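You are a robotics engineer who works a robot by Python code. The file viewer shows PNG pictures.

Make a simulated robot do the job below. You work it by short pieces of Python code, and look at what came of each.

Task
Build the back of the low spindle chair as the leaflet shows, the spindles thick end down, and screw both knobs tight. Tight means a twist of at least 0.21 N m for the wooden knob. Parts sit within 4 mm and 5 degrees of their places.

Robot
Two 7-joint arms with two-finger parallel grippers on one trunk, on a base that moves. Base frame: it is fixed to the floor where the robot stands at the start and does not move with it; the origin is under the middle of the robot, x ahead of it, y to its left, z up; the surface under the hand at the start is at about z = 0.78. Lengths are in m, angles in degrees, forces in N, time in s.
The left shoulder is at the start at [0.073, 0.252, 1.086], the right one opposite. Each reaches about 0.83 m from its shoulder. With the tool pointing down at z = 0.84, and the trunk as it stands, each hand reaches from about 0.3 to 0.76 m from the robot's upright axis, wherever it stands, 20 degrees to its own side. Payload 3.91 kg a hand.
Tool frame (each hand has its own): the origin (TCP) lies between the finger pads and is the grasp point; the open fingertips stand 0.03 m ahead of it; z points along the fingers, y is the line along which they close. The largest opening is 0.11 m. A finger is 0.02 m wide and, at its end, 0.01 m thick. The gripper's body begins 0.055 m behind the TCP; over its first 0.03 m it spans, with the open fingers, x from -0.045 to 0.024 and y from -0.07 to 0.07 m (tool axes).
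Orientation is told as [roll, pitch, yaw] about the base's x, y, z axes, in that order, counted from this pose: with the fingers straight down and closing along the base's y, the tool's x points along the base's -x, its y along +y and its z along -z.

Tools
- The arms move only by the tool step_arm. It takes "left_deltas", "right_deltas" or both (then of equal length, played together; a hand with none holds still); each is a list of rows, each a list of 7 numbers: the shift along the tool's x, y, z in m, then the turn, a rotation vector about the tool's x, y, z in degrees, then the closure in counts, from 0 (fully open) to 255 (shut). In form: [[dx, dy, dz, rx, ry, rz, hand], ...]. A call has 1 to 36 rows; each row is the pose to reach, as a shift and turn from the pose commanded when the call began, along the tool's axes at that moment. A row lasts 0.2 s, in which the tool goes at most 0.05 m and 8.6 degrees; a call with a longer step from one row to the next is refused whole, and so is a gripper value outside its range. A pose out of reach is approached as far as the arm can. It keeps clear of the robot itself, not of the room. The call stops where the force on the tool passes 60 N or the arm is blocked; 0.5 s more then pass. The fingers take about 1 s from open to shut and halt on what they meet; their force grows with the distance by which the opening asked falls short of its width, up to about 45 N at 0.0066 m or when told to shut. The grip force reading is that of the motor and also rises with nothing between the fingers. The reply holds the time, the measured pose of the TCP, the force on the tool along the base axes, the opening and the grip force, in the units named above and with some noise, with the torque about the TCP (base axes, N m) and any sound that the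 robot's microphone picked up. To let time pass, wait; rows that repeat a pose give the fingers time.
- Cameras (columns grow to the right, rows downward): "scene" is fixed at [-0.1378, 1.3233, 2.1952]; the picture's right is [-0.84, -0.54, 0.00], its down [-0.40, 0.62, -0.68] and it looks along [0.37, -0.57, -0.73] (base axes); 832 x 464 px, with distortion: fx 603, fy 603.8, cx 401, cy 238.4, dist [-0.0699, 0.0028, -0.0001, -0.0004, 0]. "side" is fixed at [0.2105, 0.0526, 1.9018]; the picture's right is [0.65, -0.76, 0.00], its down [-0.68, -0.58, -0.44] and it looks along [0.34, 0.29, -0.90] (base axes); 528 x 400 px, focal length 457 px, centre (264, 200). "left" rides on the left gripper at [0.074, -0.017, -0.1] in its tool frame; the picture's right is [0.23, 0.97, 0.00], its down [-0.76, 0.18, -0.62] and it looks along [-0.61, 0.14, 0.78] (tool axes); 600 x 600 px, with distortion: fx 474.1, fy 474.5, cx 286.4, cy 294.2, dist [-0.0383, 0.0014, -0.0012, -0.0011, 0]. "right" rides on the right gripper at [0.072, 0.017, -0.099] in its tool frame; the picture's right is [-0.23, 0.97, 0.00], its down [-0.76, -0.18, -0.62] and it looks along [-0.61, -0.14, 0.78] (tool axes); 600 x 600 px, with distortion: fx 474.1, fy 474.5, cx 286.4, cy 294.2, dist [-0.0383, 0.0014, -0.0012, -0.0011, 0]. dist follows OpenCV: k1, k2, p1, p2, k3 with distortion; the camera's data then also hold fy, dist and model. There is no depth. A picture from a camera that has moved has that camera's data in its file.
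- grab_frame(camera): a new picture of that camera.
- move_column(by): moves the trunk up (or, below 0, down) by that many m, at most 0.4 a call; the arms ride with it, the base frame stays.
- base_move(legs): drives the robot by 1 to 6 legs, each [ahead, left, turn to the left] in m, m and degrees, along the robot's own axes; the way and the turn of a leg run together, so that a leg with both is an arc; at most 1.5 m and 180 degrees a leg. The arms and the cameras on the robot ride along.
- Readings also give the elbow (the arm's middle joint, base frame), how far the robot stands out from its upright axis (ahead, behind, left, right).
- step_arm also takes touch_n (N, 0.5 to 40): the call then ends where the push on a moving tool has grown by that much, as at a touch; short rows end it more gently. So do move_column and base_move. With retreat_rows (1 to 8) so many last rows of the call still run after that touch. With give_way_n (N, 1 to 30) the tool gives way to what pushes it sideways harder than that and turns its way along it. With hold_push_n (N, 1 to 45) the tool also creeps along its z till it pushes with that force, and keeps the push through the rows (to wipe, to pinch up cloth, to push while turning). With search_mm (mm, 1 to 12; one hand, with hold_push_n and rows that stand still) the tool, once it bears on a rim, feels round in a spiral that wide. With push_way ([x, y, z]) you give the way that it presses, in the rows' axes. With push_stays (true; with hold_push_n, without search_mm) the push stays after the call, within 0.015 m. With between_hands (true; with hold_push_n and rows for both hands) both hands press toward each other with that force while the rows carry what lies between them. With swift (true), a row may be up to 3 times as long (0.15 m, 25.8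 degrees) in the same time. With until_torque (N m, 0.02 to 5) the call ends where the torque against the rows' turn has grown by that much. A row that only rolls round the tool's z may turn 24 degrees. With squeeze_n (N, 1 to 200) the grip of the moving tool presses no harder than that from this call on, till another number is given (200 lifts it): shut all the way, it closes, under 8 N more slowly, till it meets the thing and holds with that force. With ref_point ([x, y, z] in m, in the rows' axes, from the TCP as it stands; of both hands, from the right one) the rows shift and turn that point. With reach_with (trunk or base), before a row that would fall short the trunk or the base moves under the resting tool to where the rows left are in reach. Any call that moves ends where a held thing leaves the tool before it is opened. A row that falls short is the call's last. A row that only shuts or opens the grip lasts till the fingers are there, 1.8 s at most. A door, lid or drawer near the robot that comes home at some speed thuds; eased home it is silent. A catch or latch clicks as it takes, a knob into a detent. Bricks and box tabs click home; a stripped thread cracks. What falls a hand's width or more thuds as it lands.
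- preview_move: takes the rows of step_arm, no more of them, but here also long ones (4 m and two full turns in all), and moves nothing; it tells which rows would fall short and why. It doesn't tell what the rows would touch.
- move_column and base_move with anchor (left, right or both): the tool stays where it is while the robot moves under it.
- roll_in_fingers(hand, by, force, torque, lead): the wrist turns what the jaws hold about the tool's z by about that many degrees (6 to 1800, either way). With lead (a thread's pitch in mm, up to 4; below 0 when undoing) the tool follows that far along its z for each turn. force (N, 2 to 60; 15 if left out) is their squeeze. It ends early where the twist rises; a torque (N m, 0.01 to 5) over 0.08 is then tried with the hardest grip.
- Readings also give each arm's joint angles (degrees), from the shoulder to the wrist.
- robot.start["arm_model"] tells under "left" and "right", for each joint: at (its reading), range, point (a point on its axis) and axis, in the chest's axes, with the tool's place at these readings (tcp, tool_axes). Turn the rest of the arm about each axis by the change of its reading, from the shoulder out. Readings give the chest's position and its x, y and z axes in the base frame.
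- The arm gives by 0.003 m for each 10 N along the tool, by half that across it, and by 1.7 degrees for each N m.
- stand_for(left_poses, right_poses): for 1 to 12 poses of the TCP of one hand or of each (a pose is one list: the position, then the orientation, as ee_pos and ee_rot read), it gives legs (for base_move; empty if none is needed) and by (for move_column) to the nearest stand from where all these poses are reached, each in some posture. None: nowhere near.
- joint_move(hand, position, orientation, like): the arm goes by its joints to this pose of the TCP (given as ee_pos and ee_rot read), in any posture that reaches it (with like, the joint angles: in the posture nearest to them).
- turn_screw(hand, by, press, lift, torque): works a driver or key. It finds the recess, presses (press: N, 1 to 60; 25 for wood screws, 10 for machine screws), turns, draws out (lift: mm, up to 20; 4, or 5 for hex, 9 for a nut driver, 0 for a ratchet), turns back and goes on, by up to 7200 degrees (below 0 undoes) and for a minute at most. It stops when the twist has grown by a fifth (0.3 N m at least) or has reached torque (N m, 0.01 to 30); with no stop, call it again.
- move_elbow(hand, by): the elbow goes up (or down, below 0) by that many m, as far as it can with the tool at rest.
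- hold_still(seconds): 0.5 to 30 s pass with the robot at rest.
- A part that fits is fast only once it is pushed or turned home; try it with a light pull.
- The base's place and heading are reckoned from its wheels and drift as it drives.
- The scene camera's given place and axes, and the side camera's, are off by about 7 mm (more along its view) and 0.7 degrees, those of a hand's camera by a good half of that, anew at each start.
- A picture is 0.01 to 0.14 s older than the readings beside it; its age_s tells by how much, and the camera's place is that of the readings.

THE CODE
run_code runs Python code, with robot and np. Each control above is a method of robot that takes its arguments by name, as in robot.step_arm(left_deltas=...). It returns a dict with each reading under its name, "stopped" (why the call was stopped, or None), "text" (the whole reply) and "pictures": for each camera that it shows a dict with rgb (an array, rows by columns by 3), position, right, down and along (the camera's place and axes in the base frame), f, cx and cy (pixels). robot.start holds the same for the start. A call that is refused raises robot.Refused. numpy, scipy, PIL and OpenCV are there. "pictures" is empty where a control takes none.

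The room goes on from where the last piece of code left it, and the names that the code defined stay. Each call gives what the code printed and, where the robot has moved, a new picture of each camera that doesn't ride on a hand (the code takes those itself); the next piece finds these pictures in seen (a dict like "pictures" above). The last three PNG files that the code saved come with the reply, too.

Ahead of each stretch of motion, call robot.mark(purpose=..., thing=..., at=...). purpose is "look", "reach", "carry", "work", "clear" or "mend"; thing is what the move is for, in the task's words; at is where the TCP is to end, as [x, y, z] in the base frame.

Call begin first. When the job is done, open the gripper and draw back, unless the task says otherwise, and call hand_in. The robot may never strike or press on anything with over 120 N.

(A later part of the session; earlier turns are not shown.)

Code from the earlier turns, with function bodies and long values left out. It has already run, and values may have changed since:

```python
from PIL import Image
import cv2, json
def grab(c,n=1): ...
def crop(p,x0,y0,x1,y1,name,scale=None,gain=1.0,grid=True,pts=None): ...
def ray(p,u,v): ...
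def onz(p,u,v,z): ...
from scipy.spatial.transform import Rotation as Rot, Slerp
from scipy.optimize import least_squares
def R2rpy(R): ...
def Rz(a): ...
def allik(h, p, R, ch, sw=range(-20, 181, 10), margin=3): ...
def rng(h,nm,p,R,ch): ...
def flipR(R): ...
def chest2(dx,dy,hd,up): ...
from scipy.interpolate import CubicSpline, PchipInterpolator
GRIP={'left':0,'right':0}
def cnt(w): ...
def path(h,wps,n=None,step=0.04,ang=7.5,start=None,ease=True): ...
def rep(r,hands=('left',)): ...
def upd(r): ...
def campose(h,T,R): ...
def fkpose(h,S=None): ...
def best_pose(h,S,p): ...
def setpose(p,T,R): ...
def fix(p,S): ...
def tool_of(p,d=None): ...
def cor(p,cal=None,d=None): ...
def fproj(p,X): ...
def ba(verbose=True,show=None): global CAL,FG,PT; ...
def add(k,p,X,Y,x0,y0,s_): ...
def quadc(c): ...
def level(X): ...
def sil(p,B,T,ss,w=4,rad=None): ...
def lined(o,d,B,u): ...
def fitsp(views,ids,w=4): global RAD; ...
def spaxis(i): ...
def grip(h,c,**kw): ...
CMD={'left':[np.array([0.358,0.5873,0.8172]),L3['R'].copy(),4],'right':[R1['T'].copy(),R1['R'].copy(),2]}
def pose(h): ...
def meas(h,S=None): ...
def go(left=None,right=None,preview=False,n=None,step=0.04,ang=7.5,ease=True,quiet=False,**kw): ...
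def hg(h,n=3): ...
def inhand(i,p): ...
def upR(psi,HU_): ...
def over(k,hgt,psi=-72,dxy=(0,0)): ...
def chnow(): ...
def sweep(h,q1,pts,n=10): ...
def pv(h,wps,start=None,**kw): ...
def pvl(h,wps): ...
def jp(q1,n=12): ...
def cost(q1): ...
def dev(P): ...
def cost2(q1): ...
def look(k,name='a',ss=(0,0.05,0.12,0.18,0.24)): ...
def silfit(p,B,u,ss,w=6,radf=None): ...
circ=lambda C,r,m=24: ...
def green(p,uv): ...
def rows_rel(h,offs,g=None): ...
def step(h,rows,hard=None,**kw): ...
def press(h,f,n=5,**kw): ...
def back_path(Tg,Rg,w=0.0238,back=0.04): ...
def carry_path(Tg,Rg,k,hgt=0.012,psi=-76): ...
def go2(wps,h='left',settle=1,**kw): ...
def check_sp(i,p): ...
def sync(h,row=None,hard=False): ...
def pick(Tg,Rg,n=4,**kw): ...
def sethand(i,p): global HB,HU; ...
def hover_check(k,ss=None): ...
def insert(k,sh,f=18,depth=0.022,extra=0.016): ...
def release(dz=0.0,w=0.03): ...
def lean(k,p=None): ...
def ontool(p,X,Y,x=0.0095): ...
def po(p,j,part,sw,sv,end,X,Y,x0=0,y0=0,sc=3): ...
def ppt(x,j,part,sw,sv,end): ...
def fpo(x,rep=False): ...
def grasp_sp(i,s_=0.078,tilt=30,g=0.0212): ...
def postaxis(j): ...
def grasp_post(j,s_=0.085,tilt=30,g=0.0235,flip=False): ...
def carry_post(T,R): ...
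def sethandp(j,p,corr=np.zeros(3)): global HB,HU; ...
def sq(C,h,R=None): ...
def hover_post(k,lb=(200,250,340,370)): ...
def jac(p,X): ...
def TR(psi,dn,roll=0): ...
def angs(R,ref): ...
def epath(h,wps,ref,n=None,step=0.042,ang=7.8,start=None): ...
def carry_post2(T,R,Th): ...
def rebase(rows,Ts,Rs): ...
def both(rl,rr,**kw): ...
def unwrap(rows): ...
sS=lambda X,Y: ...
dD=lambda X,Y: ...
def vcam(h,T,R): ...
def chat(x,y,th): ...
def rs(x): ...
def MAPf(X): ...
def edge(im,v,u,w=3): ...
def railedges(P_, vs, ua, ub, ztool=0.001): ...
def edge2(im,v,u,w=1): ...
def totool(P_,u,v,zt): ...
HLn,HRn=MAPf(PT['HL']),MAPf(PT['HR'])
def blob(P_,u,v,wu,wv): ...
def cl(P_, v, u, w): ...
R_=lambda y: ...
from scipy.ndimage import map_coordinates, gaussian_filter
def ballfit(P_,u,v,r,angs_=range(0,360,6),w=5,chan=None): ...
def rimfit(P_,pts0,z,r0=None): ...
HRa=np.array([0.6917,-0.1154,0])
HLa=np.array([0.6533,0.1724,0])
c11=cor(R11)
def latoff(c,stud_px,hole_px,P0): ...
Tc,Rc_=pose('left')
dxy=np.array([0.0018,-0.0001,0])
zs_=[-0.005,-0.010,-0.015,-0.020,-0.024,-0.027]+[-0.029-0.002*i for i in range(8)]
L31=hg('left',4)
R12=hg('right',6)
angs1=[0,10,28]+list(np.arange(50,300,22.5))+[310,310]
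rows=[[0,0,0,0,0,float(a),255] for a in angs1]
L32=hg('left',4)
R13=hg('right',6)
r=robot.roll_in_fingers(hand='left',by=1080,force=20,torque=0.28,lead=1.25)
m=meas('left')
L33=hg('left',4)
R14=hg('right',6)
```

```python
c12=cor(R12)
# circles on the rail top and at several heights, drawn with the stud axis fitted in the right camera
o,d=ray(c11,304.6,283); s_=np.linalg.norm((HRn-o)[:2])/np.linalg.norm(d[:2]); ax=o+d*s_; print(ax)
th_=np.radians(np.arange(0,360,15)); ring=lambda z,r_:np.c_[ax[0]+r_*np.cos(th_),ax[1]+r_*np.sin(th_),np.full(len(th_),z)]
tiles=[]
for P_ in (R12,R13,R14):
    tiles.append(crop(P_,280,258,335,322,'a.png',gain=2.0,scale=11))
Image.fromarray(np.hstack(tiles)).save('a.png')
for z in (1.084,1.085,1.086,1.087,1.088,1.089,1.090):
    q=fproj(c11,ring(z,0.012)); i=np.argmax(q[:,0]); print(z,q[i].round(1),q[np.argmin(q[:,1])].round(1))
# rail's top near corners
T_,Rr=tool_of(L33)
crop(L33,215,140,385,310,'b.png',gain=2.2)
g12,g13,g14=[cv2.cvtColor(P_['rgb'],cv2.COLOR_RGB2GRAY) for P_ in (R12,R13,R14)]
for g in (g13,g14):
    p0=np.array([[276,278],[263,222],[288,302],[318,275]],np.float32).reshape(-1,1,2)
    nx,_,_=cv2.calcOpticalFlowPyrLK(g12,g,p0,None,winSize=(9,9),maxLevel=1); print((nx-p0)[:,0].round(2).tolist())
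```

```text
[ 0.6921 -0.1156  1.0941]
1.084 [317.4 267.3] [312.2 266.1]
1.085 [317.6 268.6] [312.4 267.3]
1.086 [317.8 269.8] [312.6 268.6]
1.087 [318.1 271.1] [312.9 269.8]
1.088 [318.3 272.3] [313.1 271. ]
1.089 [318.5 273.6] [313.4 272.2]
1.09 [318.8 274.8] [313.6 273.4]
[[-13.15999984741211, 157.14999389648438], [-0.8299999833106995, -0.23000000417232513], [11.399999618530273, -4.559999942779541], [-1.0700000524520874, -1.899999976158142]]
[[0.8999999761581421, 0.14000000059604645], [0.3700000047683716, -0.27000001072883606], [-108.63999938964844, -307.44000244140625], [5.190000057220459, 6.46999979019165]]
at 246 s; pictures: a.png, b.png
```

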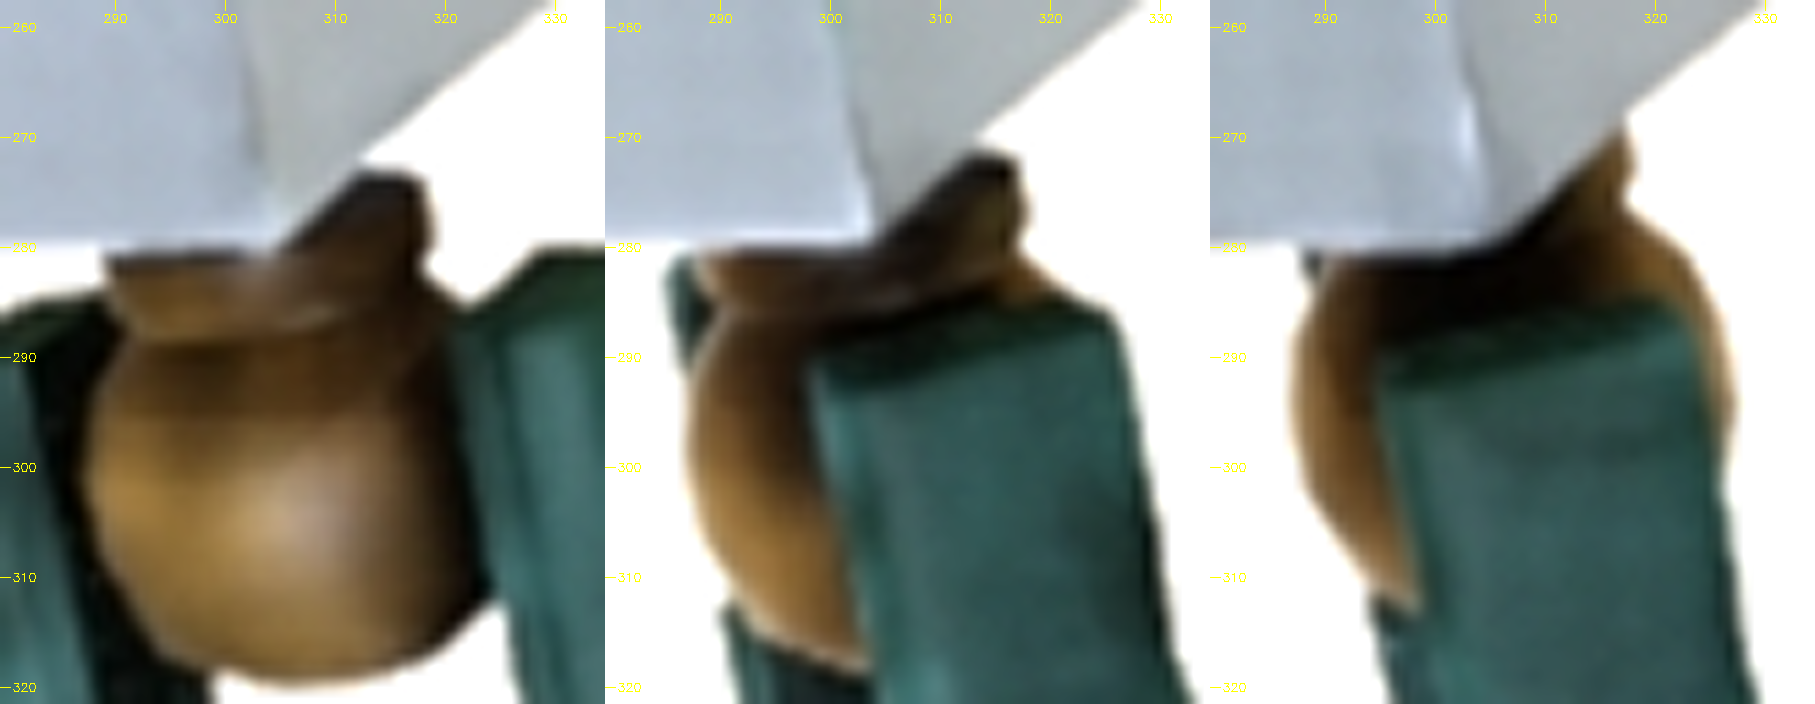

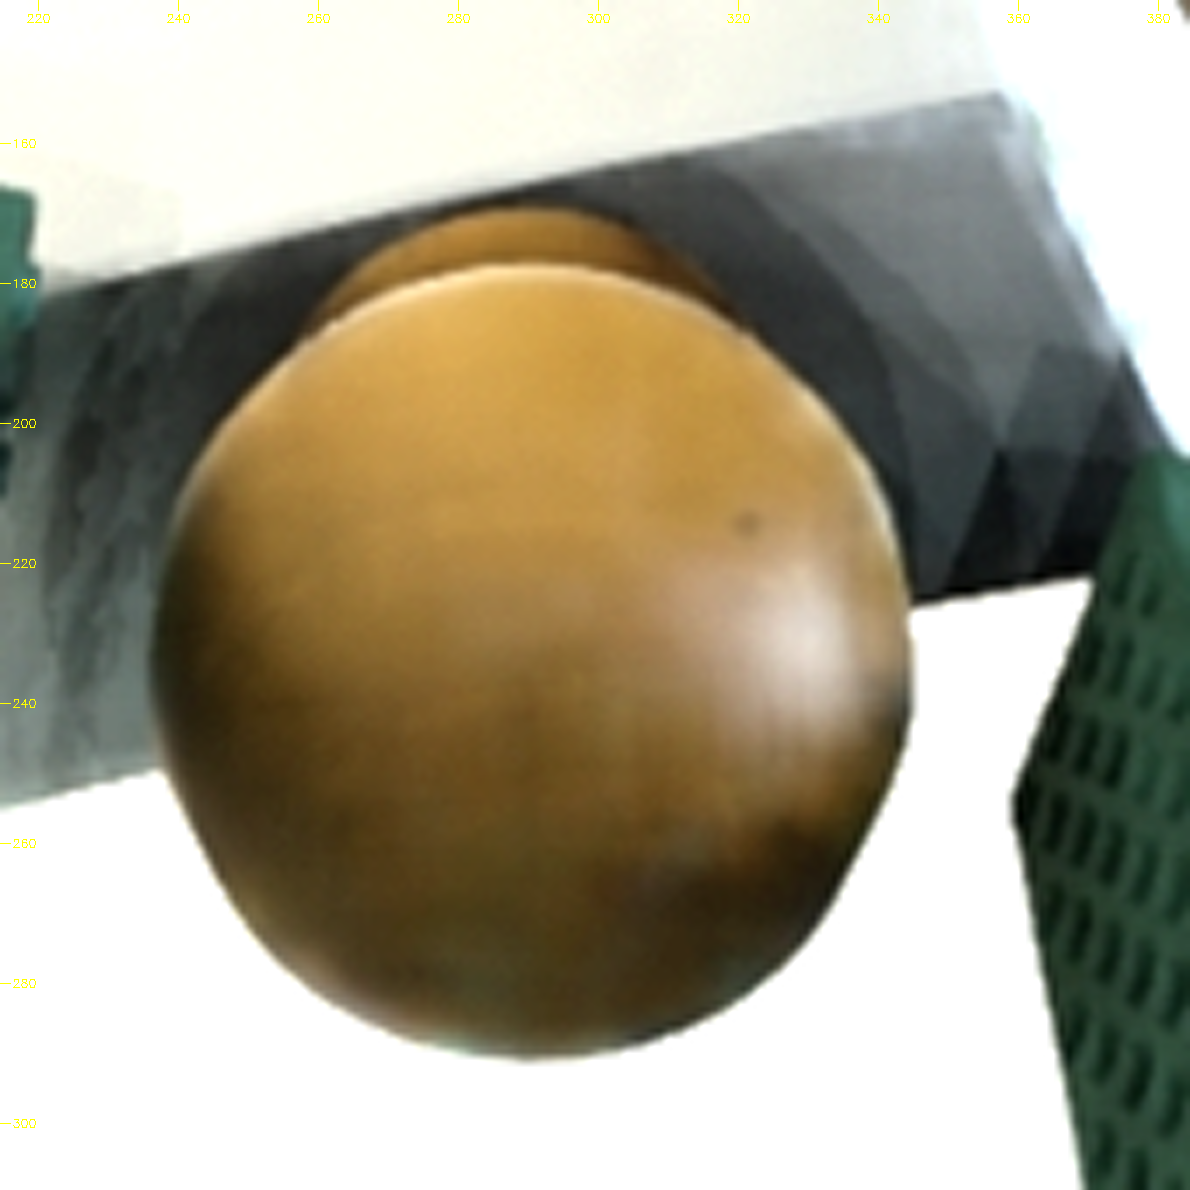

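```python
T_,Rr=tool_of(L33)
def rimfit2(P_,pts0,z,r0=None,sgn=1):
    im=gaussian_filter(P_['rgb'].astype(float)[...,0],0.5); c=cor(P_); pts0=np.array(pts0,float); f=PchipInterpolator(pts0[:,0],pts0[:,1]); Q=[];U=[]
    for u in np.arange(pts0[0,0],pts0[-1,0]+.1,2):
        n=np.array([f(u,1),-1.]); n/=np.linalg.norm(n); s=np.arange(-2,2,0.05); x=u+s*n[0]; y=f(u)+s*n[1]
        g=sgn*np.gradient(map_coordinates(im,[y,x],order=3)); i=np.argmax(g); U.append((x[i],y[i])); Q.append(onz(c,x[i],y[i],z)[:2])
    Q=np.array(Q); m=Q.mean(0); dv=m-c['position'][:2]; dv/=np.linalg.norm(dv)
    s=least_squares(lambda x:np.r_[(np.linalg.norm(Q-x[:2],axis=1)-x[2])*1e3,0 if r0 is None else (x[2]-r0)*1e5],np.r_[m+dv*0.012,0.012]); return s.x,np.abs(s.fun).max(),np.array(U)
x,e,U=rimfit2(L33,[(263,181),(270,175),(280,170.7),(290,169.2),(300,170.3),(310,175)],1.0855,0.012,-1); print(x,e,T_)
Tc,Rc_=pose('left'); Tn=np.array([0.5*(x[0]+0.6914),0.5*(x[1]-0.1164),Tc[2]+0.001]); print(Tn)
yaw=R2rpy(Rc_)[2]; Rn=R_(yaw); rv=np.degrees(Rot.from_matrix(Rc_.T@Rn).as_rotvec()); print(rv)
rows=[]
for i,a in enumerate([-7,-28,-50,-72,-94,-116,-138,-160,-178,-178]):
    rows.append(list(Rc_.T@(Tn-Tc))+list(np.degrees(Rot.from_matrix(Rc_.T@Rn@Rz(a)).as_rotvec()))+[GRIP['left']])
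rows=unwrap(rows); print(np.round(rows,3))
print(robot.preview_move(left_deltas=rows)['text'])
```

```text
[ 0.6913 -0.1165  0.012 ] 0.5349128373613714 [ 0.6909 -0.1173  1.1206]
[ 0.6914 -0.1165  1.1215]
[0.8429 0.2018 0.0015]
[[   0.      -0.001   -0.001    0.83     0.253   -6.998  143.   ]
 [   0.      -0.001   -0.001    0.777    0.404  -27.998  143.   ]
 [   0.      -0.001   -0.001    0.701    0.557  -49.998  143.   ]
 [   0.      -0.001   -0.001    0.602    0.704  -71.997  143.   ]
 [   0.      -0.001   -0.001    0.479    0.846  -93.997  143.   ]
 [   0.      -0.001   -0.001    0.329    0.981 -115.996  143.   ]
 [   0.      -0.001   -0.001    0.147    1.108 -137.995  143.   ]
 [   0.      -0.001   -0.001   -0.074    1.227 -159.994  143.   ]
 [   0.      -0.001   -0.001   -0.291    1.315 -177.993  143.   ]
 [   0.      -0.001   -0.001   -0.291    1.315 -177.993  143.   ]]
every row is in reach
at 246 s; pictures: scene, side
```

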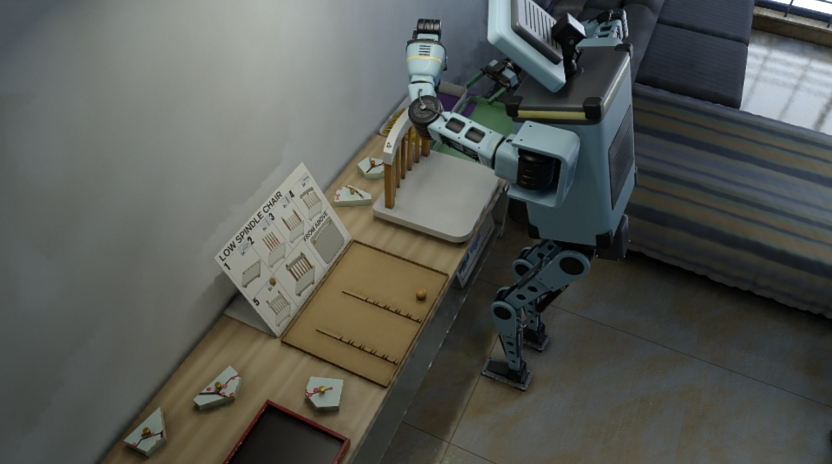

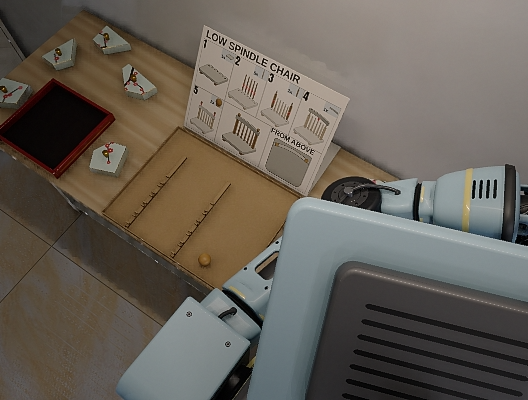

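```python
r=step('left',rows)
r=robot.roll_in_fingers(hand='left',by=540,force=20,torque=0.28,lead=1.25); upd(r); print(r['text'])
m=meas('left'); CMD['left']=[m[0],m[1],1]; GRIP['left']=cnt(r['left_gripper_width'])
L34=hg('left',4); R15=hg('right',6); Image.fromarray(L34['rgb']).save('l.png'); crop(R15,255,240,365,375,'r.png',gain=1.5)
```

```text
t 248.5 stopped None
left [0.6933, -0.1164, 1.1232] [0.4, 0.1, -36.7] F [0.3, -0.6, -0.3] T [-0.01, -0.01, 0.01] w 0.0481 0.1 q [110.7, -3.7, -76.0, 66.5, 87.2, -104.2, 29.8] el [0.5463, 0.1443, 1.2418]
["left joints allow a turn about the tool's z of: [200.0, -140.0]", 'stops so far: 1, the hardest at 67 N']
  read-aim [1.7 0.4 1.3] [ 0.37 -0.16 -0.01]
t: 284.1
left_ee_pos: [0.6917, -0.1167, 1.1228]
left_ee_rot: [0.1, 0.1, -69.5]
left_wrist_force: [-0.6, -0.4, -1.4]
left_mean force: [0.25, 0.08, -0.15]
left_ft_torque: [0.01, -0.01, -0.01]
left_gripper_width: 0.048
left_gripper_force: 0.1
left_joint angles: [100.8, -7.6, -60.0, 66.7, 70.1, -115.1, -5.4]
left_elbow: [0.544, 0.1254, 1.1875]
right_ee_pos: [0.5845, -0.3154, 1.0372]
right_ee_rot: [0.1, -66.6, 65.9]
right_wrist_force: [-0.4, 0.1, 0.6]
right_mean force: [-0.12, 0.21, 0.03]
right_ft_torque: [0.01, 0.03, 0.02]
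right_gripper_width: 0.1102
right_gripper_force: 0.1
right_joint angles: [88.0, 92.1, -92.1, 131.3, 143.2, -20.8, -74.4]
right_elbow: [0.2856, -0.6622, 1.2077]
trunk travel left (down, up): [-0.469, 0.046]
robot x, y, heading: [0.1916, -0.0817, 3.7]
stands out: [0.556, 0.28, 0.314, 0.653]
chest position: [0.2111, -0.0793, 1.2185]
chest axes: [[0.952, 0.0644, -0.2992], [-0.0675, 0.9977, 0.0], [0.2985, 0.0202, 0.9542]]
stops so far: 1, the hardest at 67 N
fingers rolled: 259.0
strokes: 5
stopped: the twist at the wrist rose to the torque asked for
at 284 s; pictures: scene, side, l.png, r.png
```

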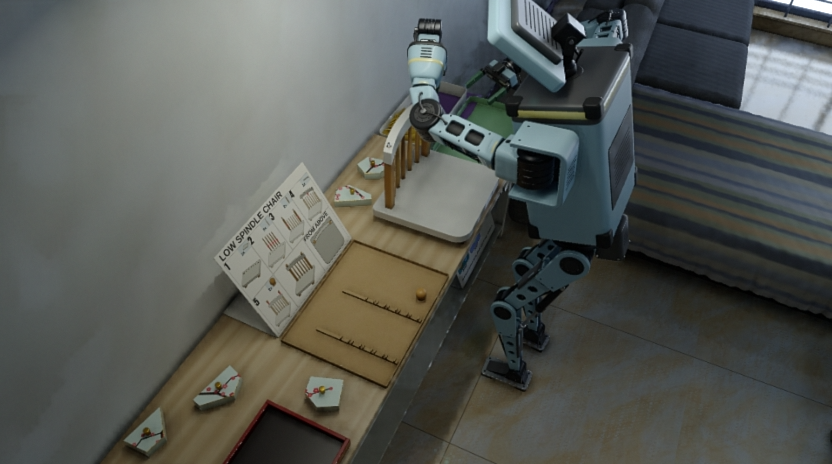

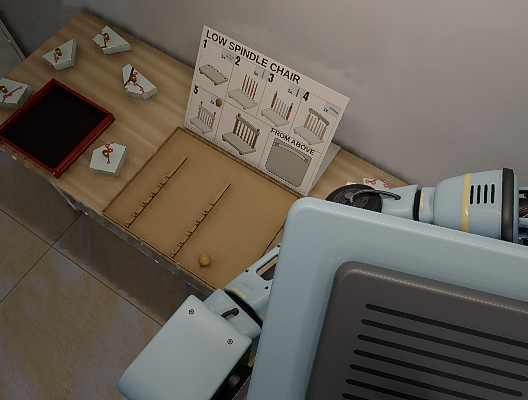

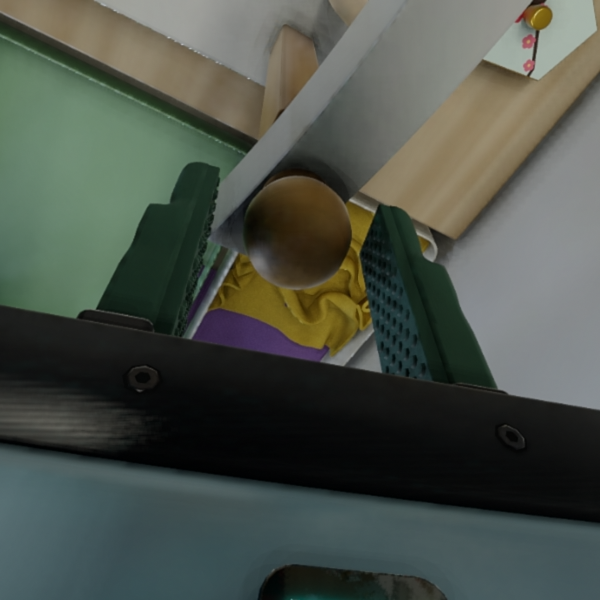

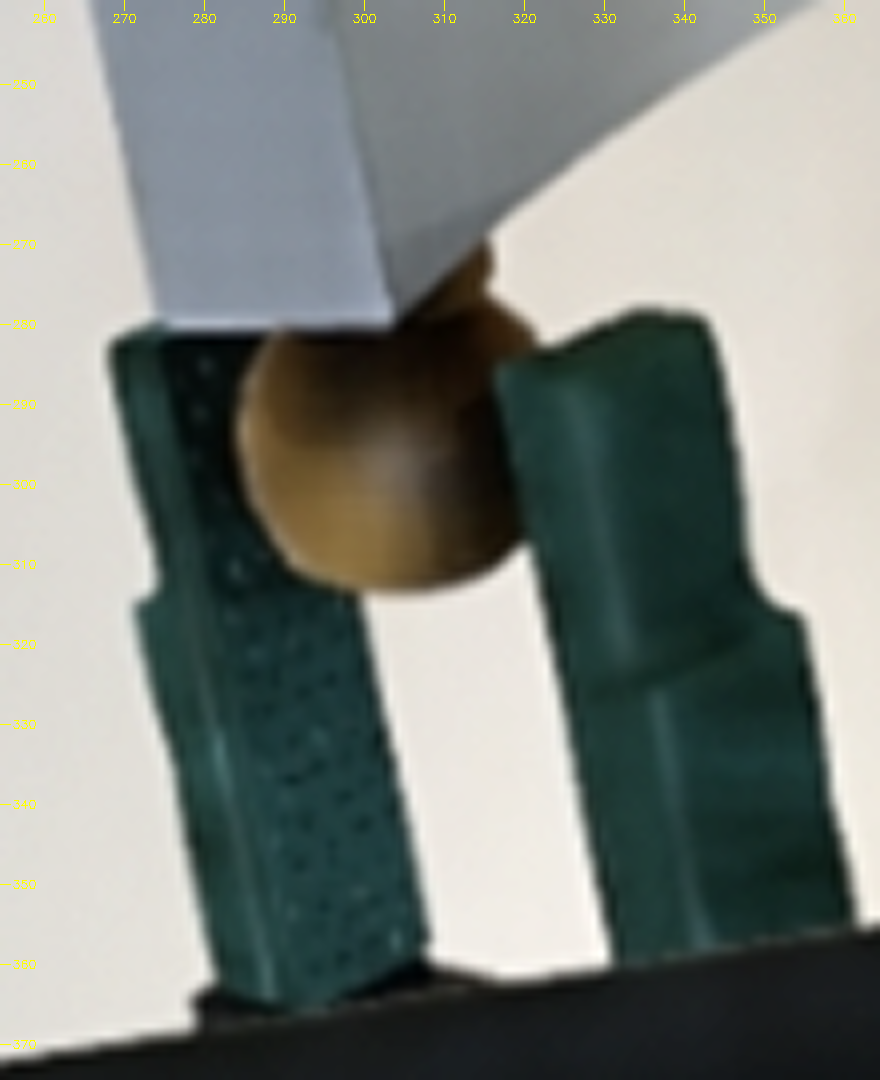

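```python
ch=chnow()
for back in (0.0,0.10,0.13,0.16):
    sh=Rz(3.7)@np.array([-back,0,0]); c_=(ch[0]+sh,ch[1]); print('== back',back)
    for nm,P_ in [('kA',[0.399,0.395,0.82]),('kA hov',[0.399,0.395,0.87]),('HL',[HLa[0],HLa[1],1.165])]:
        sol=[(s_,q) for s_,q,el in allik('left',P_,R_(-82),c_,sw=range(60,131,5)) if q[5]<0 and q[1]<91]
        if sol:
            k=np.argmax([q[1] for s_,q in sol]); print(nm,'max j2',sol[k][0],sol[k][1].round(0),'| swivels',sol[0][0],sol[-1][0])
        else: print(nm,'none')
```

```text
== back 0.0
kA max j2 110 [-52.  80.  30. 124.  62. -61. -52.] | swivels 60 110
kA hov max j2 100 [-54.  73.  43. 130.  66. -72. -57.] | swivels 60 100
HL max j2 90 [ 124.   43.  -88.   99.  104. -101.  -29.] | swivels 80 130
== back 0.1
kA max j2 110 [ 81.  82. -99. 110.  73. -59. -53.] | swivels 60 120
kA hov max j2 105 [ 81.  86. -91. 115.  76. -67. -54.] | swivels 60 110
HL max j2 90 [ 122.   30.  -89.   70.   99. -102.  -45.] | swivels 75 130
== back 0.13
kA max j2 105 [ 72.  78. -85. 104.  74. -63. -56.] | swivels 60 120
kA hov max j2 105 [  94.   81. -102.  109.   79.  -67.  -55.] | swivels 60 115
HL max j2 90 [ 121.   25.  -89.   59.   97. -102.  -51.] | swivels 75 130
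== back 0.16
kA max j2 105 [ 80.  74. -93.  99.  77. -63. -58.] | swivels 60 125
kA hov max j2 100 [ 80.  77. -85. 104.  79. -71. -58.] | swivels 60 115
HL max j2 90 [ 121.   18.  -89.   44.   95. -102.  -60.] | swivels 65 130
at 284 s; pictures: none, as the robot has not moved
```

```python
for back,lf in ((0.14,0.0),(0.14,0.05),(0.14,0.09),(0.15,0.08),(0.12,0.10)):
    sh=Rz(3.7)@np.array([-back,lf,0]); c_=(ch[0]+sh,ch[1]); print('== back',back,lf)
    for nm,P_ in [('kA',[0.399,0.395,0.82]),('kA hov',[0.399,0.395,0.87]),('up',[0.43,0.37,1.0]),('HL',[HLa[0],HLa[1],1.165])]:
        sol=[(s_,q) for s_,q,el in allik('left',P_,R_(-82),c_,sw=range(60,131,5)) if q[5]<0 and q[1]<91]
        if sol:
            k=np.argmax([q[1] for s_,q in sol]); print(nm,'max j2',sol[k][0],sol[k][1].round(0),'| swivels',sol[0][0],sol[-1][0])
        else: print(nm,'none')
    Tr,Rr_=meas('right'); v=vcam('right',Tr+sh,Rr_); print('right cam sees HL',fproj(v,np.array([HLa+[0,0,1.098],HLa+[0,0,1.14],HRa+[0,0,1.1]])).round(0).tolist())
```

```text
== back 0.14 0.0
kA max j2 105 [ 75.  76. -88. 103.  75. -63. -56.] | swivels 60 120
kA hov max j2 100 [ 73.  80. -78. 108.  77. -71. -57.] | swivels 60 115
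up max j2 90 [ 98.  79. -83. 111.  87. -88. -53.] | swivels 65 105
HL max j2 90 [ 121.   23.  -89.   54.   97. -102.  -54.] | swivels 70 130
right cam sees HL [[337.0, 227.0], [342.0, 256.0], [182.0, 295.0]]
== back 0.14 0.05
kA max j2 100 [ 70.  73. -82. 108.  70. -67. -48.] | swivels 60 120
kA hov max j2 100 [ 84.  76. -90. 113.  75. -71. -47.] | swivels 60 115
up max j2 90 [100.  74. -86. 116.  87. -88. -44.] | swivels 65 110
HL max j2 90 [ 120.   17.  -88.   52.   96. -102.  -50.] | swivels 70 130
right cam sees HL [[320.0, 235.0], [326.0, 266.0], [141.0, 313.0]]
== back 0.14 0.09
kA max j2 100 [ 77.  69. -91. 111.  69. -67. -40.] | swivels 60 125
kA hov max j2 100 [ 89.  72. -97. 116.  74. -71. -39.] | swivels 60 115
up max j2 90 [102.  70. -88. 118.  87. -88. -37.] | swivels 65 115
HL max j2 95 [ 122.   12.  -92.   49.  100. -100.  -48.] | swivels 70 130
right cam sees HL [[305.0, 242.0], [311.0, 274.0], [103.0, 331.0]]
== back 0.15 0.08
kA max j2 100 [ 78.  69. -90. 108.  70. -67. -42.] | swivels 60 125
kA hov max j2 100 [ 89.  72. -97. 113.  75. -71. -42.] | swivels 60 120
up max j2 90 [102.  69. -88. 115.  87. -88. -40.] | swivels 65 115
HL max j2 90 [ 120.   11.  -88.   44.   95. -102.  -52.] | swivels 65 130
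right cam sees HL [[302.0, 241.0], [308.0, 272.0], [105.0, 326.0]]
== back 0.12 0.1
kA max j2 100 [ 75.  70. -90. 115.  66. -68. -36.] | swivels 60 120
kA hov max j2 100 [ 88.  74. -97. 120.  72. -71. -36.] | swivels 60 115
up max j2 90 [102.  71. -88. 123.  87. -88. -34.] | swivels 65 110
HL max j2 95 [ 123.   14.  -92.   57.  101. -100.  -43.] | swivels 70 130
right cam sees HL [[314.0, 243.0], [321.0, 276.0], [107.0, 336.0]]
at 284 s; pictures: none, as the robot has not moved
```

```python
robot.mark(purpose='clear',thing='knob',at=[0.69,-0.115,1.185])
Tc,Rc_=pose('left')
rows=path('left',[(Tc+[0,0,0.035],Rc_),(Tc+[-0.004,0.002,0.062],R_(-72))],n=3)
r=step('left',rows)
R16=hg('right',6); S4=grab('scene',4)
robot.mark(purpose='reach',thing='knob',at=[0.399,0.395,0.82])
r=robot.base_move(legs=[[-0.14,0.09,0]]); upd(r); rep(r,('left','right')); print(r['robot x, y, heading'])
for h in ('left','right'):
    m=meas(h); CMD[h]=[m[0],m[1],1]
R17=hg('right',6); Image.fromarray(R17['rgb']).save('r.png'); crop(R16,255,200,365,335,'a.png',gain=1.5)
Tc,Rc_=pose('left'); ya=R2rpy(Rc_)[2]; yk=-75.
wps=[(np.array([0.49,0.16,1.13]),(-73,90,180)),(np.array([0.42,0.35,0.98]),(yk,90,180)),(np.array([0.399,0.395,0.88]),(yk,90,180))]
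rows=epath('left',wps,(ya,90,180)); rows+=[rows[-1]]
print([ (Tc+Rc_@np.array(x[:3])).round(3).tolist() for x in rows]); print(robot.preview_move(left_deltas=rows)['text'])
```

```text
t 285.1 stopped None
left [0.6871, -0.1145, 1.1852] [0.2, 0.2, -72.0] F [0.2, 0.2, 0.5] T [0.01, 0.0, 0.0] w 0.048 0.1 q [114.2, -6.1, -68.0, 62.9, 85.9, -112.1, -6.5] el [0.5436, 0.1321, 1.2631]
["left joints allow a turn about the tool's z of: [160.0, -180.0]", 'stops so far: 1, the hardest at 67 N']
  read-aim [-0.7 -0.4  1. ] [ 0.25 -0.14 -0.02]
t 287.2 stopped None
left [0.5445, -0.0324, 1.1837] [0.2, 0.2, -72.0] F [0.3, 0.3, 0.0] T [-0.04, 0.01, 0.04] w 0.048 0.1 q [114.1, -6.1, -67.9, 62.8, 85.8, -112.1, -6.5] el [0.3986, 0.2133, 1.2632]
right [0.44, -0.2333, 1.0373] [0.2, -66.6, 65.8] F [0.5, 0.9, 0.1] T [-0.02, 0.01, 0.02] w 0.1102 0.1 q [88.1, 92.2, -92.0, 131.4, 143.1, -20.9, -74.2] el [0.1408, -0.579, 1.2086]
['stops so far: 1, the hardest at 67 N']
[0.0517, -0.0029, 3.9]
[[0.538, -0.009, 1.181], [0.528, 0.03, 1.173], [0.517, 0.068, 1.163], [0.507, 0.106, 1.151], [0.496, 0.142, 1.137], [0.484, 0.178, 1.122], [0.472, 0.212, 1.103], [0.461, 0.246, 1.082], [0.449, 0.277, 1.057], [0.438, 0.306, 1.031], [0.427, 0.333, 1.002], [0.417, 0.356, 0.97], [0.409, 0.375, 0.935], [0.402, 0.389, 0.897], [0.399, 0.395, 0.88], [0.399, 0.395, 0.88]]
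every row is in reach
at 287 s; pictures: scene, side, r.png, a.png
```

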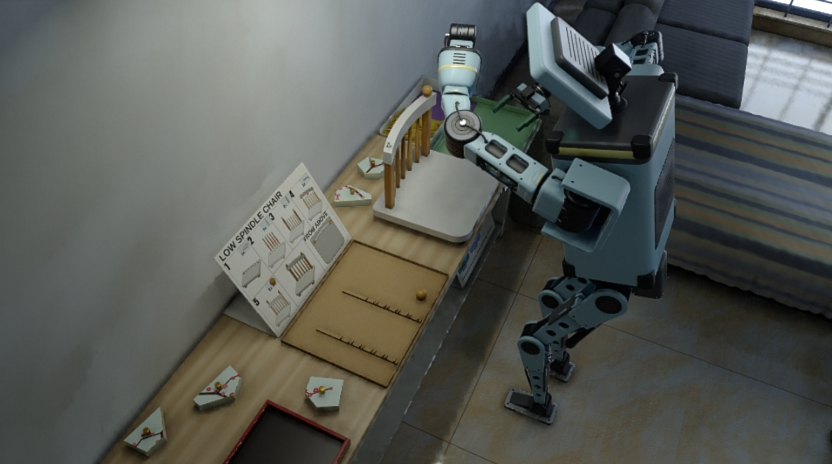

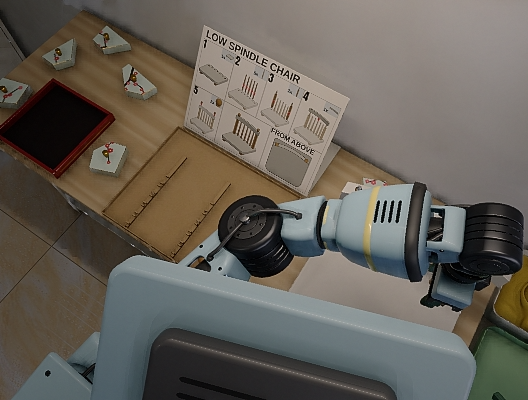

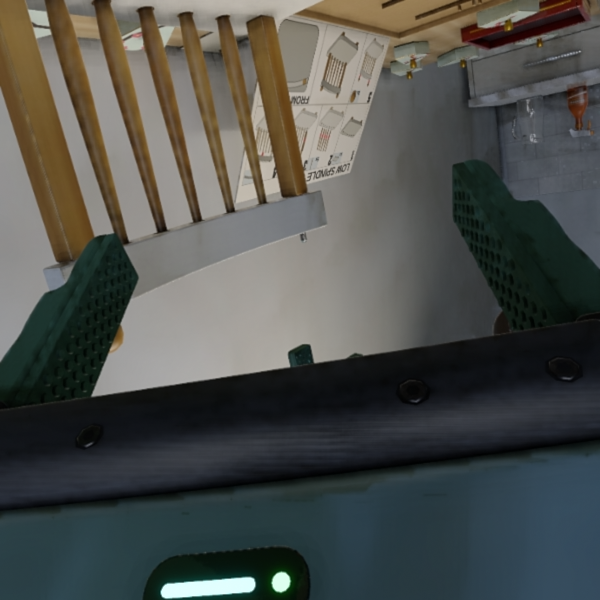

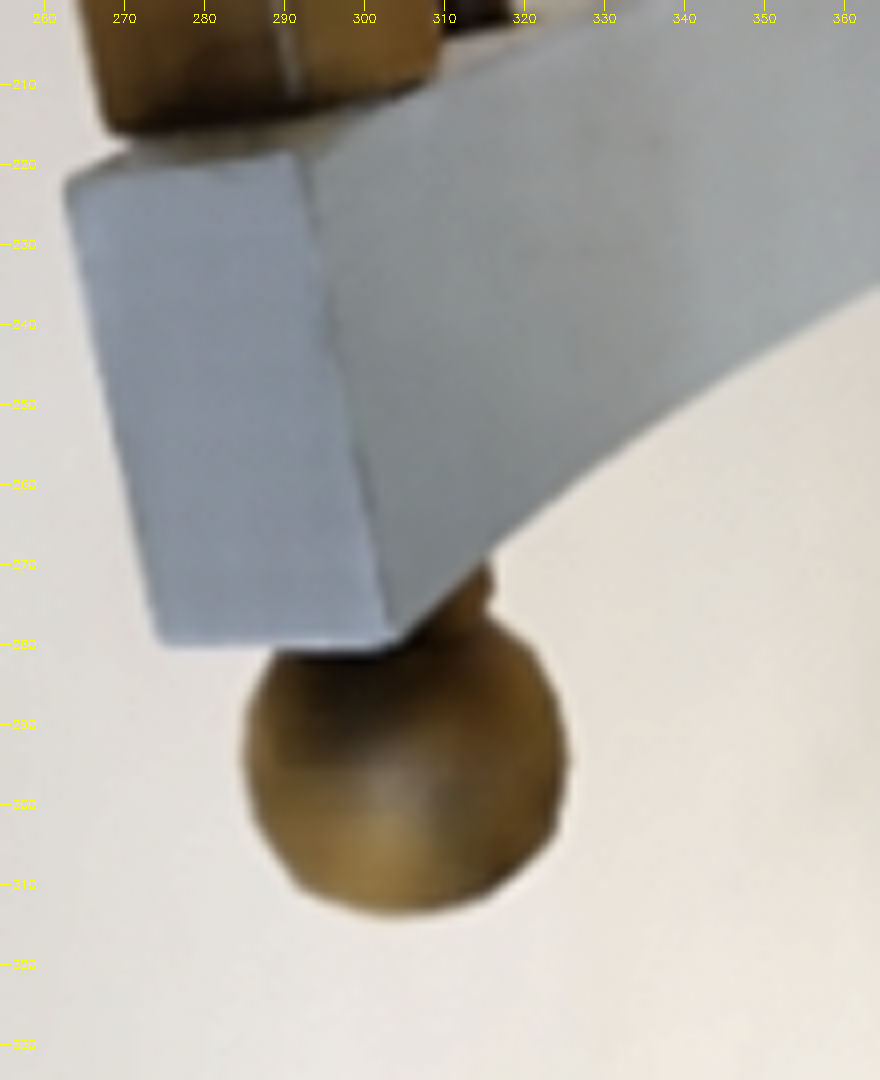

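```python
yk=-15.
wps=[(np.array([0.49,0.16,1.13]),(-52,90,180)),(np.array([0.42,0.35,0.98]),(-24,90,180)),(np.array([0.399,0.395,0.875]),(yk,90,180))]
rows=epath('left',wps,(ya,90,180)); rows+=[rows[-1]]*2
t=robot.preview_move(left_deltas=rows)['text']; print(len(rows),t)
if 'every row' in t:
    r=step('left',rows)
    L35=hg('left',6); Image.fromarray(L35['rgb']).save('l.png'); print(fproj(cor(L35),[0.399,0.395,0.8025]))
    crop(L35,235,95,365,230,'a.png',gain=2.0)
```

```text
17 every row is in reach
t 290.6 stopped None
left [0.3972, 0.3957, 0.8752] [0.0, 0.0, -15.3] F [0.1, -0.1, 0.5] T [-0.01, -0.01, 0.06] w 0.048 0.2 q [91.7, 72.8, -99.2, 116.9, 74.1, -70.7, 28.2] el [0.1719, 0.5727, 1.1714]
["left joints allow a turn about the tool's z of: [200.0, -140.0]", 'stops so far: 1, the hardest at 67 N']
  read-aim [-1.9  0.7  0.2] [ 0.01 -0.01 -0.25]
[[291.5963 163.6228]]
at 291 s; pictures: scene, side, l.png, a.png
```

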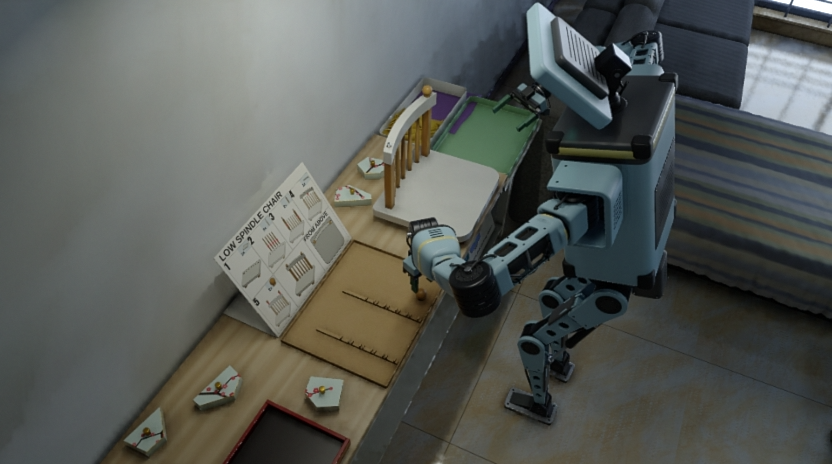

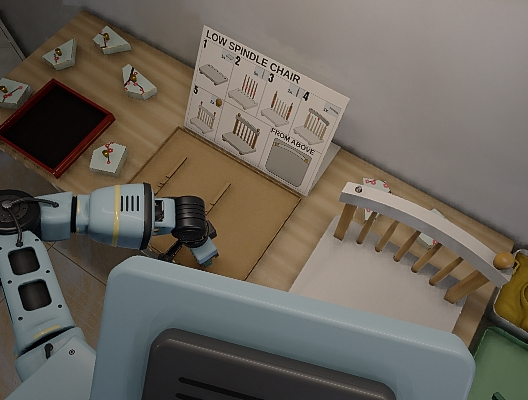

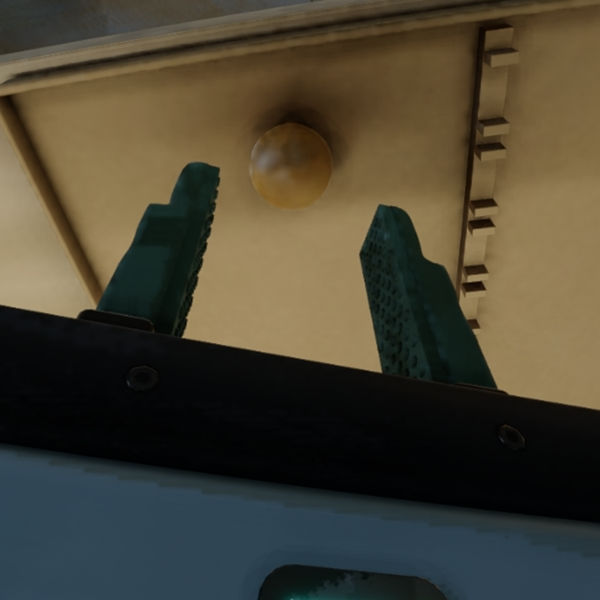

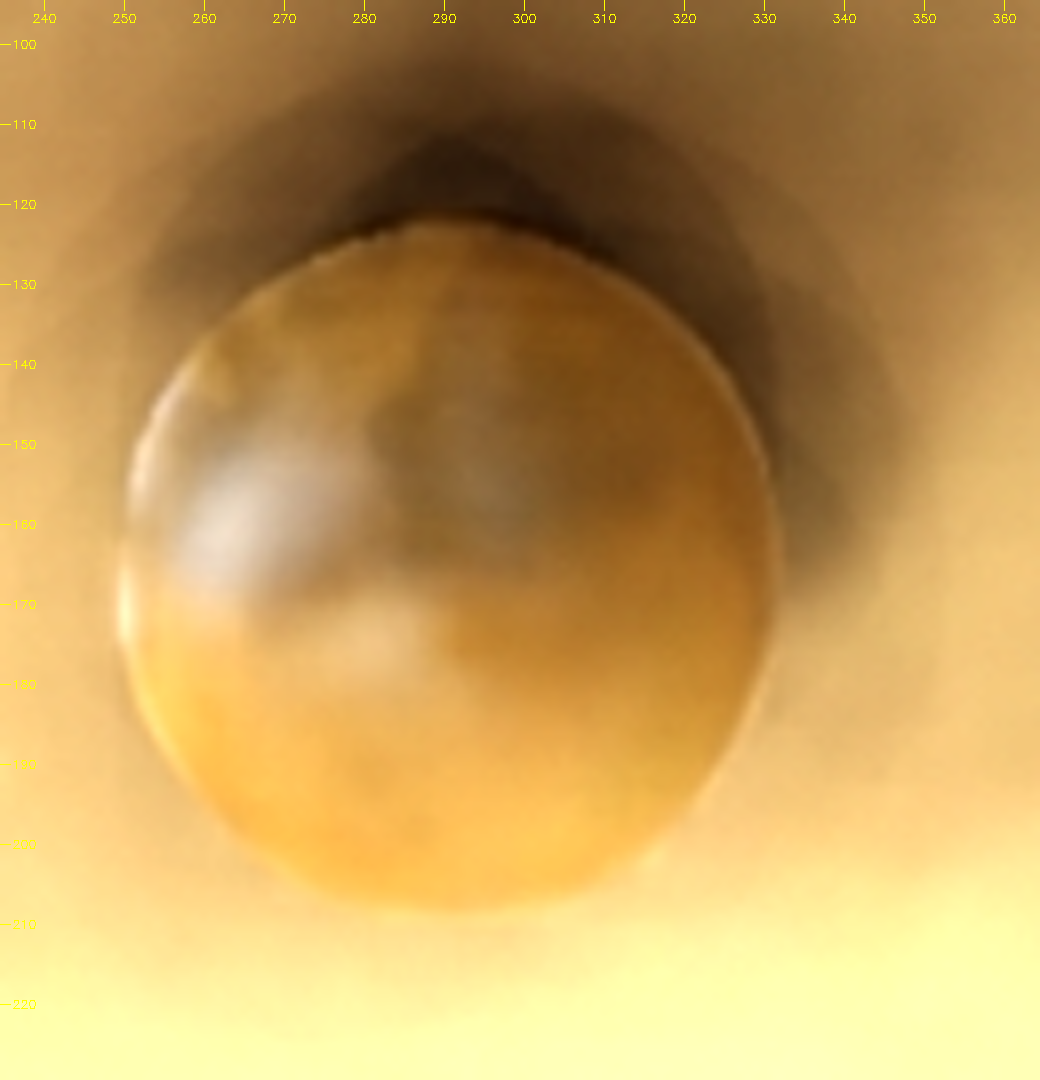

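```python
o,d,al_,pts,res=ballfit(L35,290.8,165.4,42.5,w=2.5); X_=o+d*(0.8025-o[2])/d[2]; print(X_.round(4),2*np.linalg.norm(X_-o)*np.sin(al_))
Tk=np.array([X_[0],X_[1],0.8205]); Rk=R_(yk)
rows=path('left',[(Tk+[0,0,0.038],Rk),(Tk,Rk)],n=11,ease=False); rows+=[rows[-1]]
t=robot.preview_move(left_deltas=rows)['text']; print(t)
if 'every row' in t:
    r=step('left',rows,touch_n=4)
    L36=hg('left',6); crop(L36,215,145,385,305,'a.png',gain=2.2); print(fproj(cor(L36),X_))
```

```text
[0.4002 0.3946 0.8025] 0.03233651756175123
every row is in reach
t 293.2 stopped None
left [0.4, 0.3958, 0.8209] [0.0, 0.0, -15.3] F [0.4, 0.3, 0.6] T [0.0, -0.01, -0.01] w 0.048 0.1 q [85.7, 68.6, -100.7, 111.0, 69.9, -64.5, 28.7] el [0.1841, 0.5621, 1.1523]
["left joints allow a turn about the tool's z of: [200.0, -140.0]", 'stops so far: 1, the hardest at 67 N']
  read-aim [-0.1  0.6  0.5] [-0.01 -0.   -0.27]
[[292.7615 232.7475]]
at 293 s; pictures: scene, side, a.png
```

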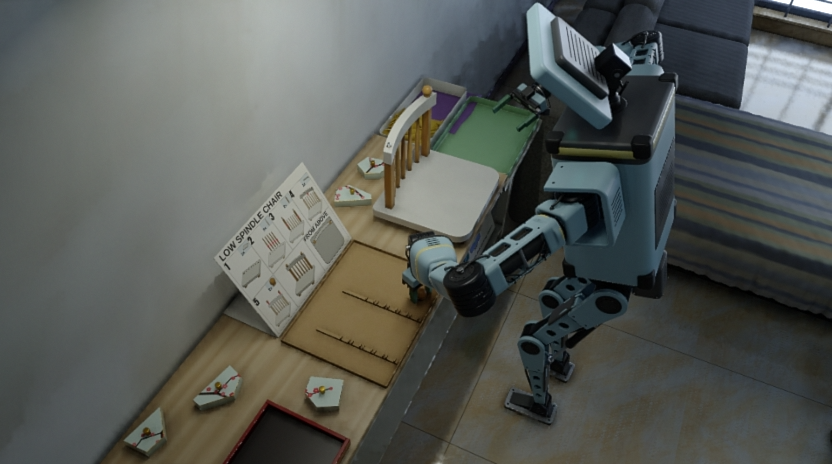

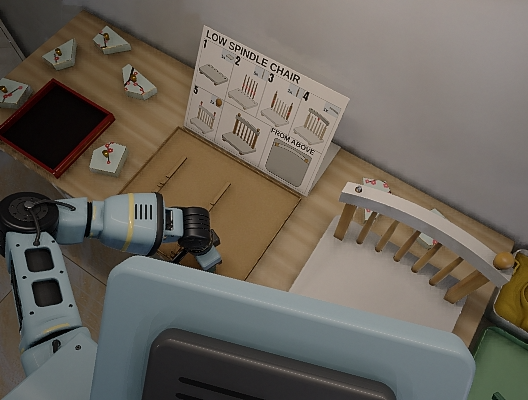

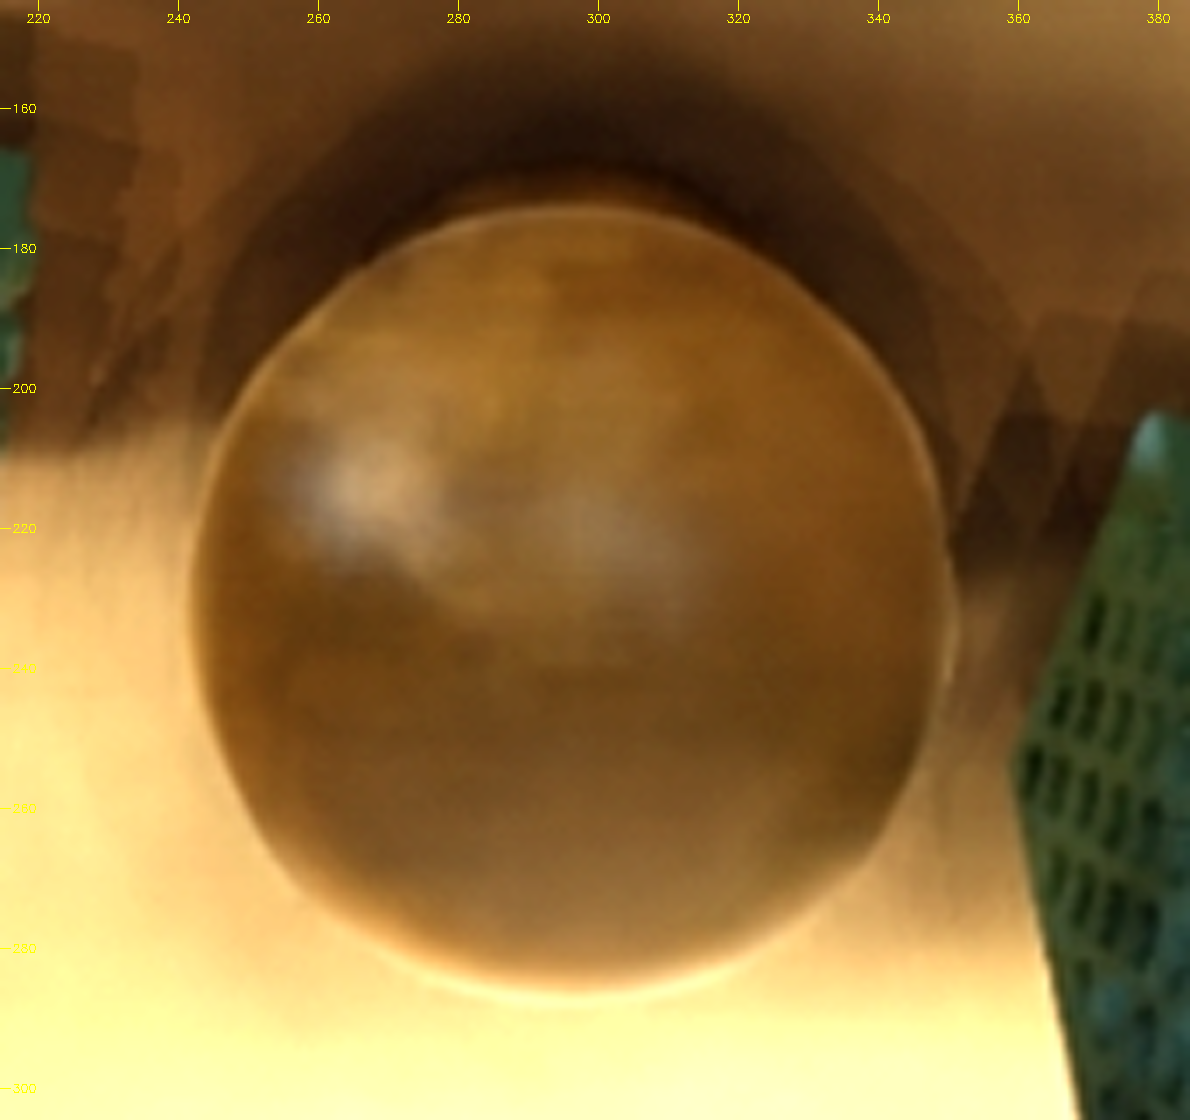

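```python
W2=GRIP['left']
r=step('left',[[0.0003,0.0006,0,0,0,0,W2],[0.0003,0.0006,0,0,0,0,255]])
L37=hg('left',5); Tk37=pose('left')[0]
print('right cam predicts stud tip at',fproj(cor(R17),HLa+[0,0,1.0971]))
if 0.029<r['left_gripper_width']<0.033:
    Tc,Rc_=pose('left'); y0=-15.; HLb=np.array([0.654,0.172,0])
    wps=[(Tc+[0.002,-0.001,0.05],(y0+4,90,180)),(np.array([0.44,0.37,1.0]),(y0+40,90,180)),(np.array([0.525,0.295,1.14]),(y0+82,90,180)),(np.array([0.61,0.215,1.175]),(y0+115,90,180)),(HLb+[0,0,1.163],(y0+134,90,180))]
    rows=epath('left',wps,(y0,90,180)); rows+=[rows[-1]]*2
    print(len(rows)); print([ (Tc+Rc_@np.array(x[:3])).round(3).tolist() for x in rows])
    t=robot.preview_move(left_deltas=rows)['text']; print(t)
    if 'every row' in t:
        robot.mark(purpose='carry',thing='knob',at=[0.654,0.172,1.127])
        r=step('left',rows)
        L38=hg('left',6); R18=hg('right',8); Image.fromarray(L38['rgb']).save('l.png'); crop(R18,270,205,350,305,'r.png',gain=1.5); crop(L38,240,110,345,210,'a.png',gain=1.6)
```

```text
t 294.1 stopped None
left [0.3997, 0.3952, 0.8201] [0.1, 0.0, -14.8] F [0.4, 0.2, 0.4] T [0.0, 0.01, 0.01] w 0.0304 45.6 q [85.6, 68.8, -100.7, 111.0, 69.8, -64.4, 29.0] el [0.1821, 0.5622, 1.151]
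["left joints allow a turn about the tool's z of: [200.0, -140.0]", 'stops so far: 1, the hardest at 67 N']
  read-aim [-0.3 -0.2 -0.3] [ 0.08 -0.03  0.26]
right cam predicts stud tip at [[305.0151 241.056 ]]
21
[[0.401, 0.395, 0.846], [0.404, 0.394, 0.886], [0.41, 0.39, 0.92], [0.418, 0.385, 0.945], [0.427, 0.379, 0.968], [0.437, 0.372, 0.992], [0.448, 0.364, 1.019], [0.462, 0.353, 1.049], [0.477, 0.339, 1.079], [0.494, 0.323, 1.106], [0.512, 0.307, 1.129], [0.53, 0.291, 1.143], [0.549, 0.273, 1.155], [0.57, 0.253, 1.165], [0.59, 0.234, 1.172], [0.61, 0.215, 1.175], [0.628, 0.197, 1.173], [0.646, 0.18, 1.167], [0.654, 0.172, 1.163], [0.654, 0.172, 1.163], [0.654, 0.172, 1.163]]
every row is in reach
t 298.5 stopped None
left [0.6544, 0.1728, 1.162] [0.1, -0.3, 119.2] F [0.4, -0.5, 0.5] T [0.04, 0.01, 0.03] w 0.0304 45.3 q [119.8, 11.6, -87.3, 48.4, 95.7, -102.1, 153.0] el [0.3888, 0.3161, 1.2889]
["left joints allow a turn about the tool's z of: [320.0, -20.0]", 'stops so far: 1, the hardest at 67 N']
  read-aim [ 0.5  0.6 -1. ] [0.19 0.21 0.2 ]
at 298 s; pictures: scene, side, l.png, r.png, a.png
```

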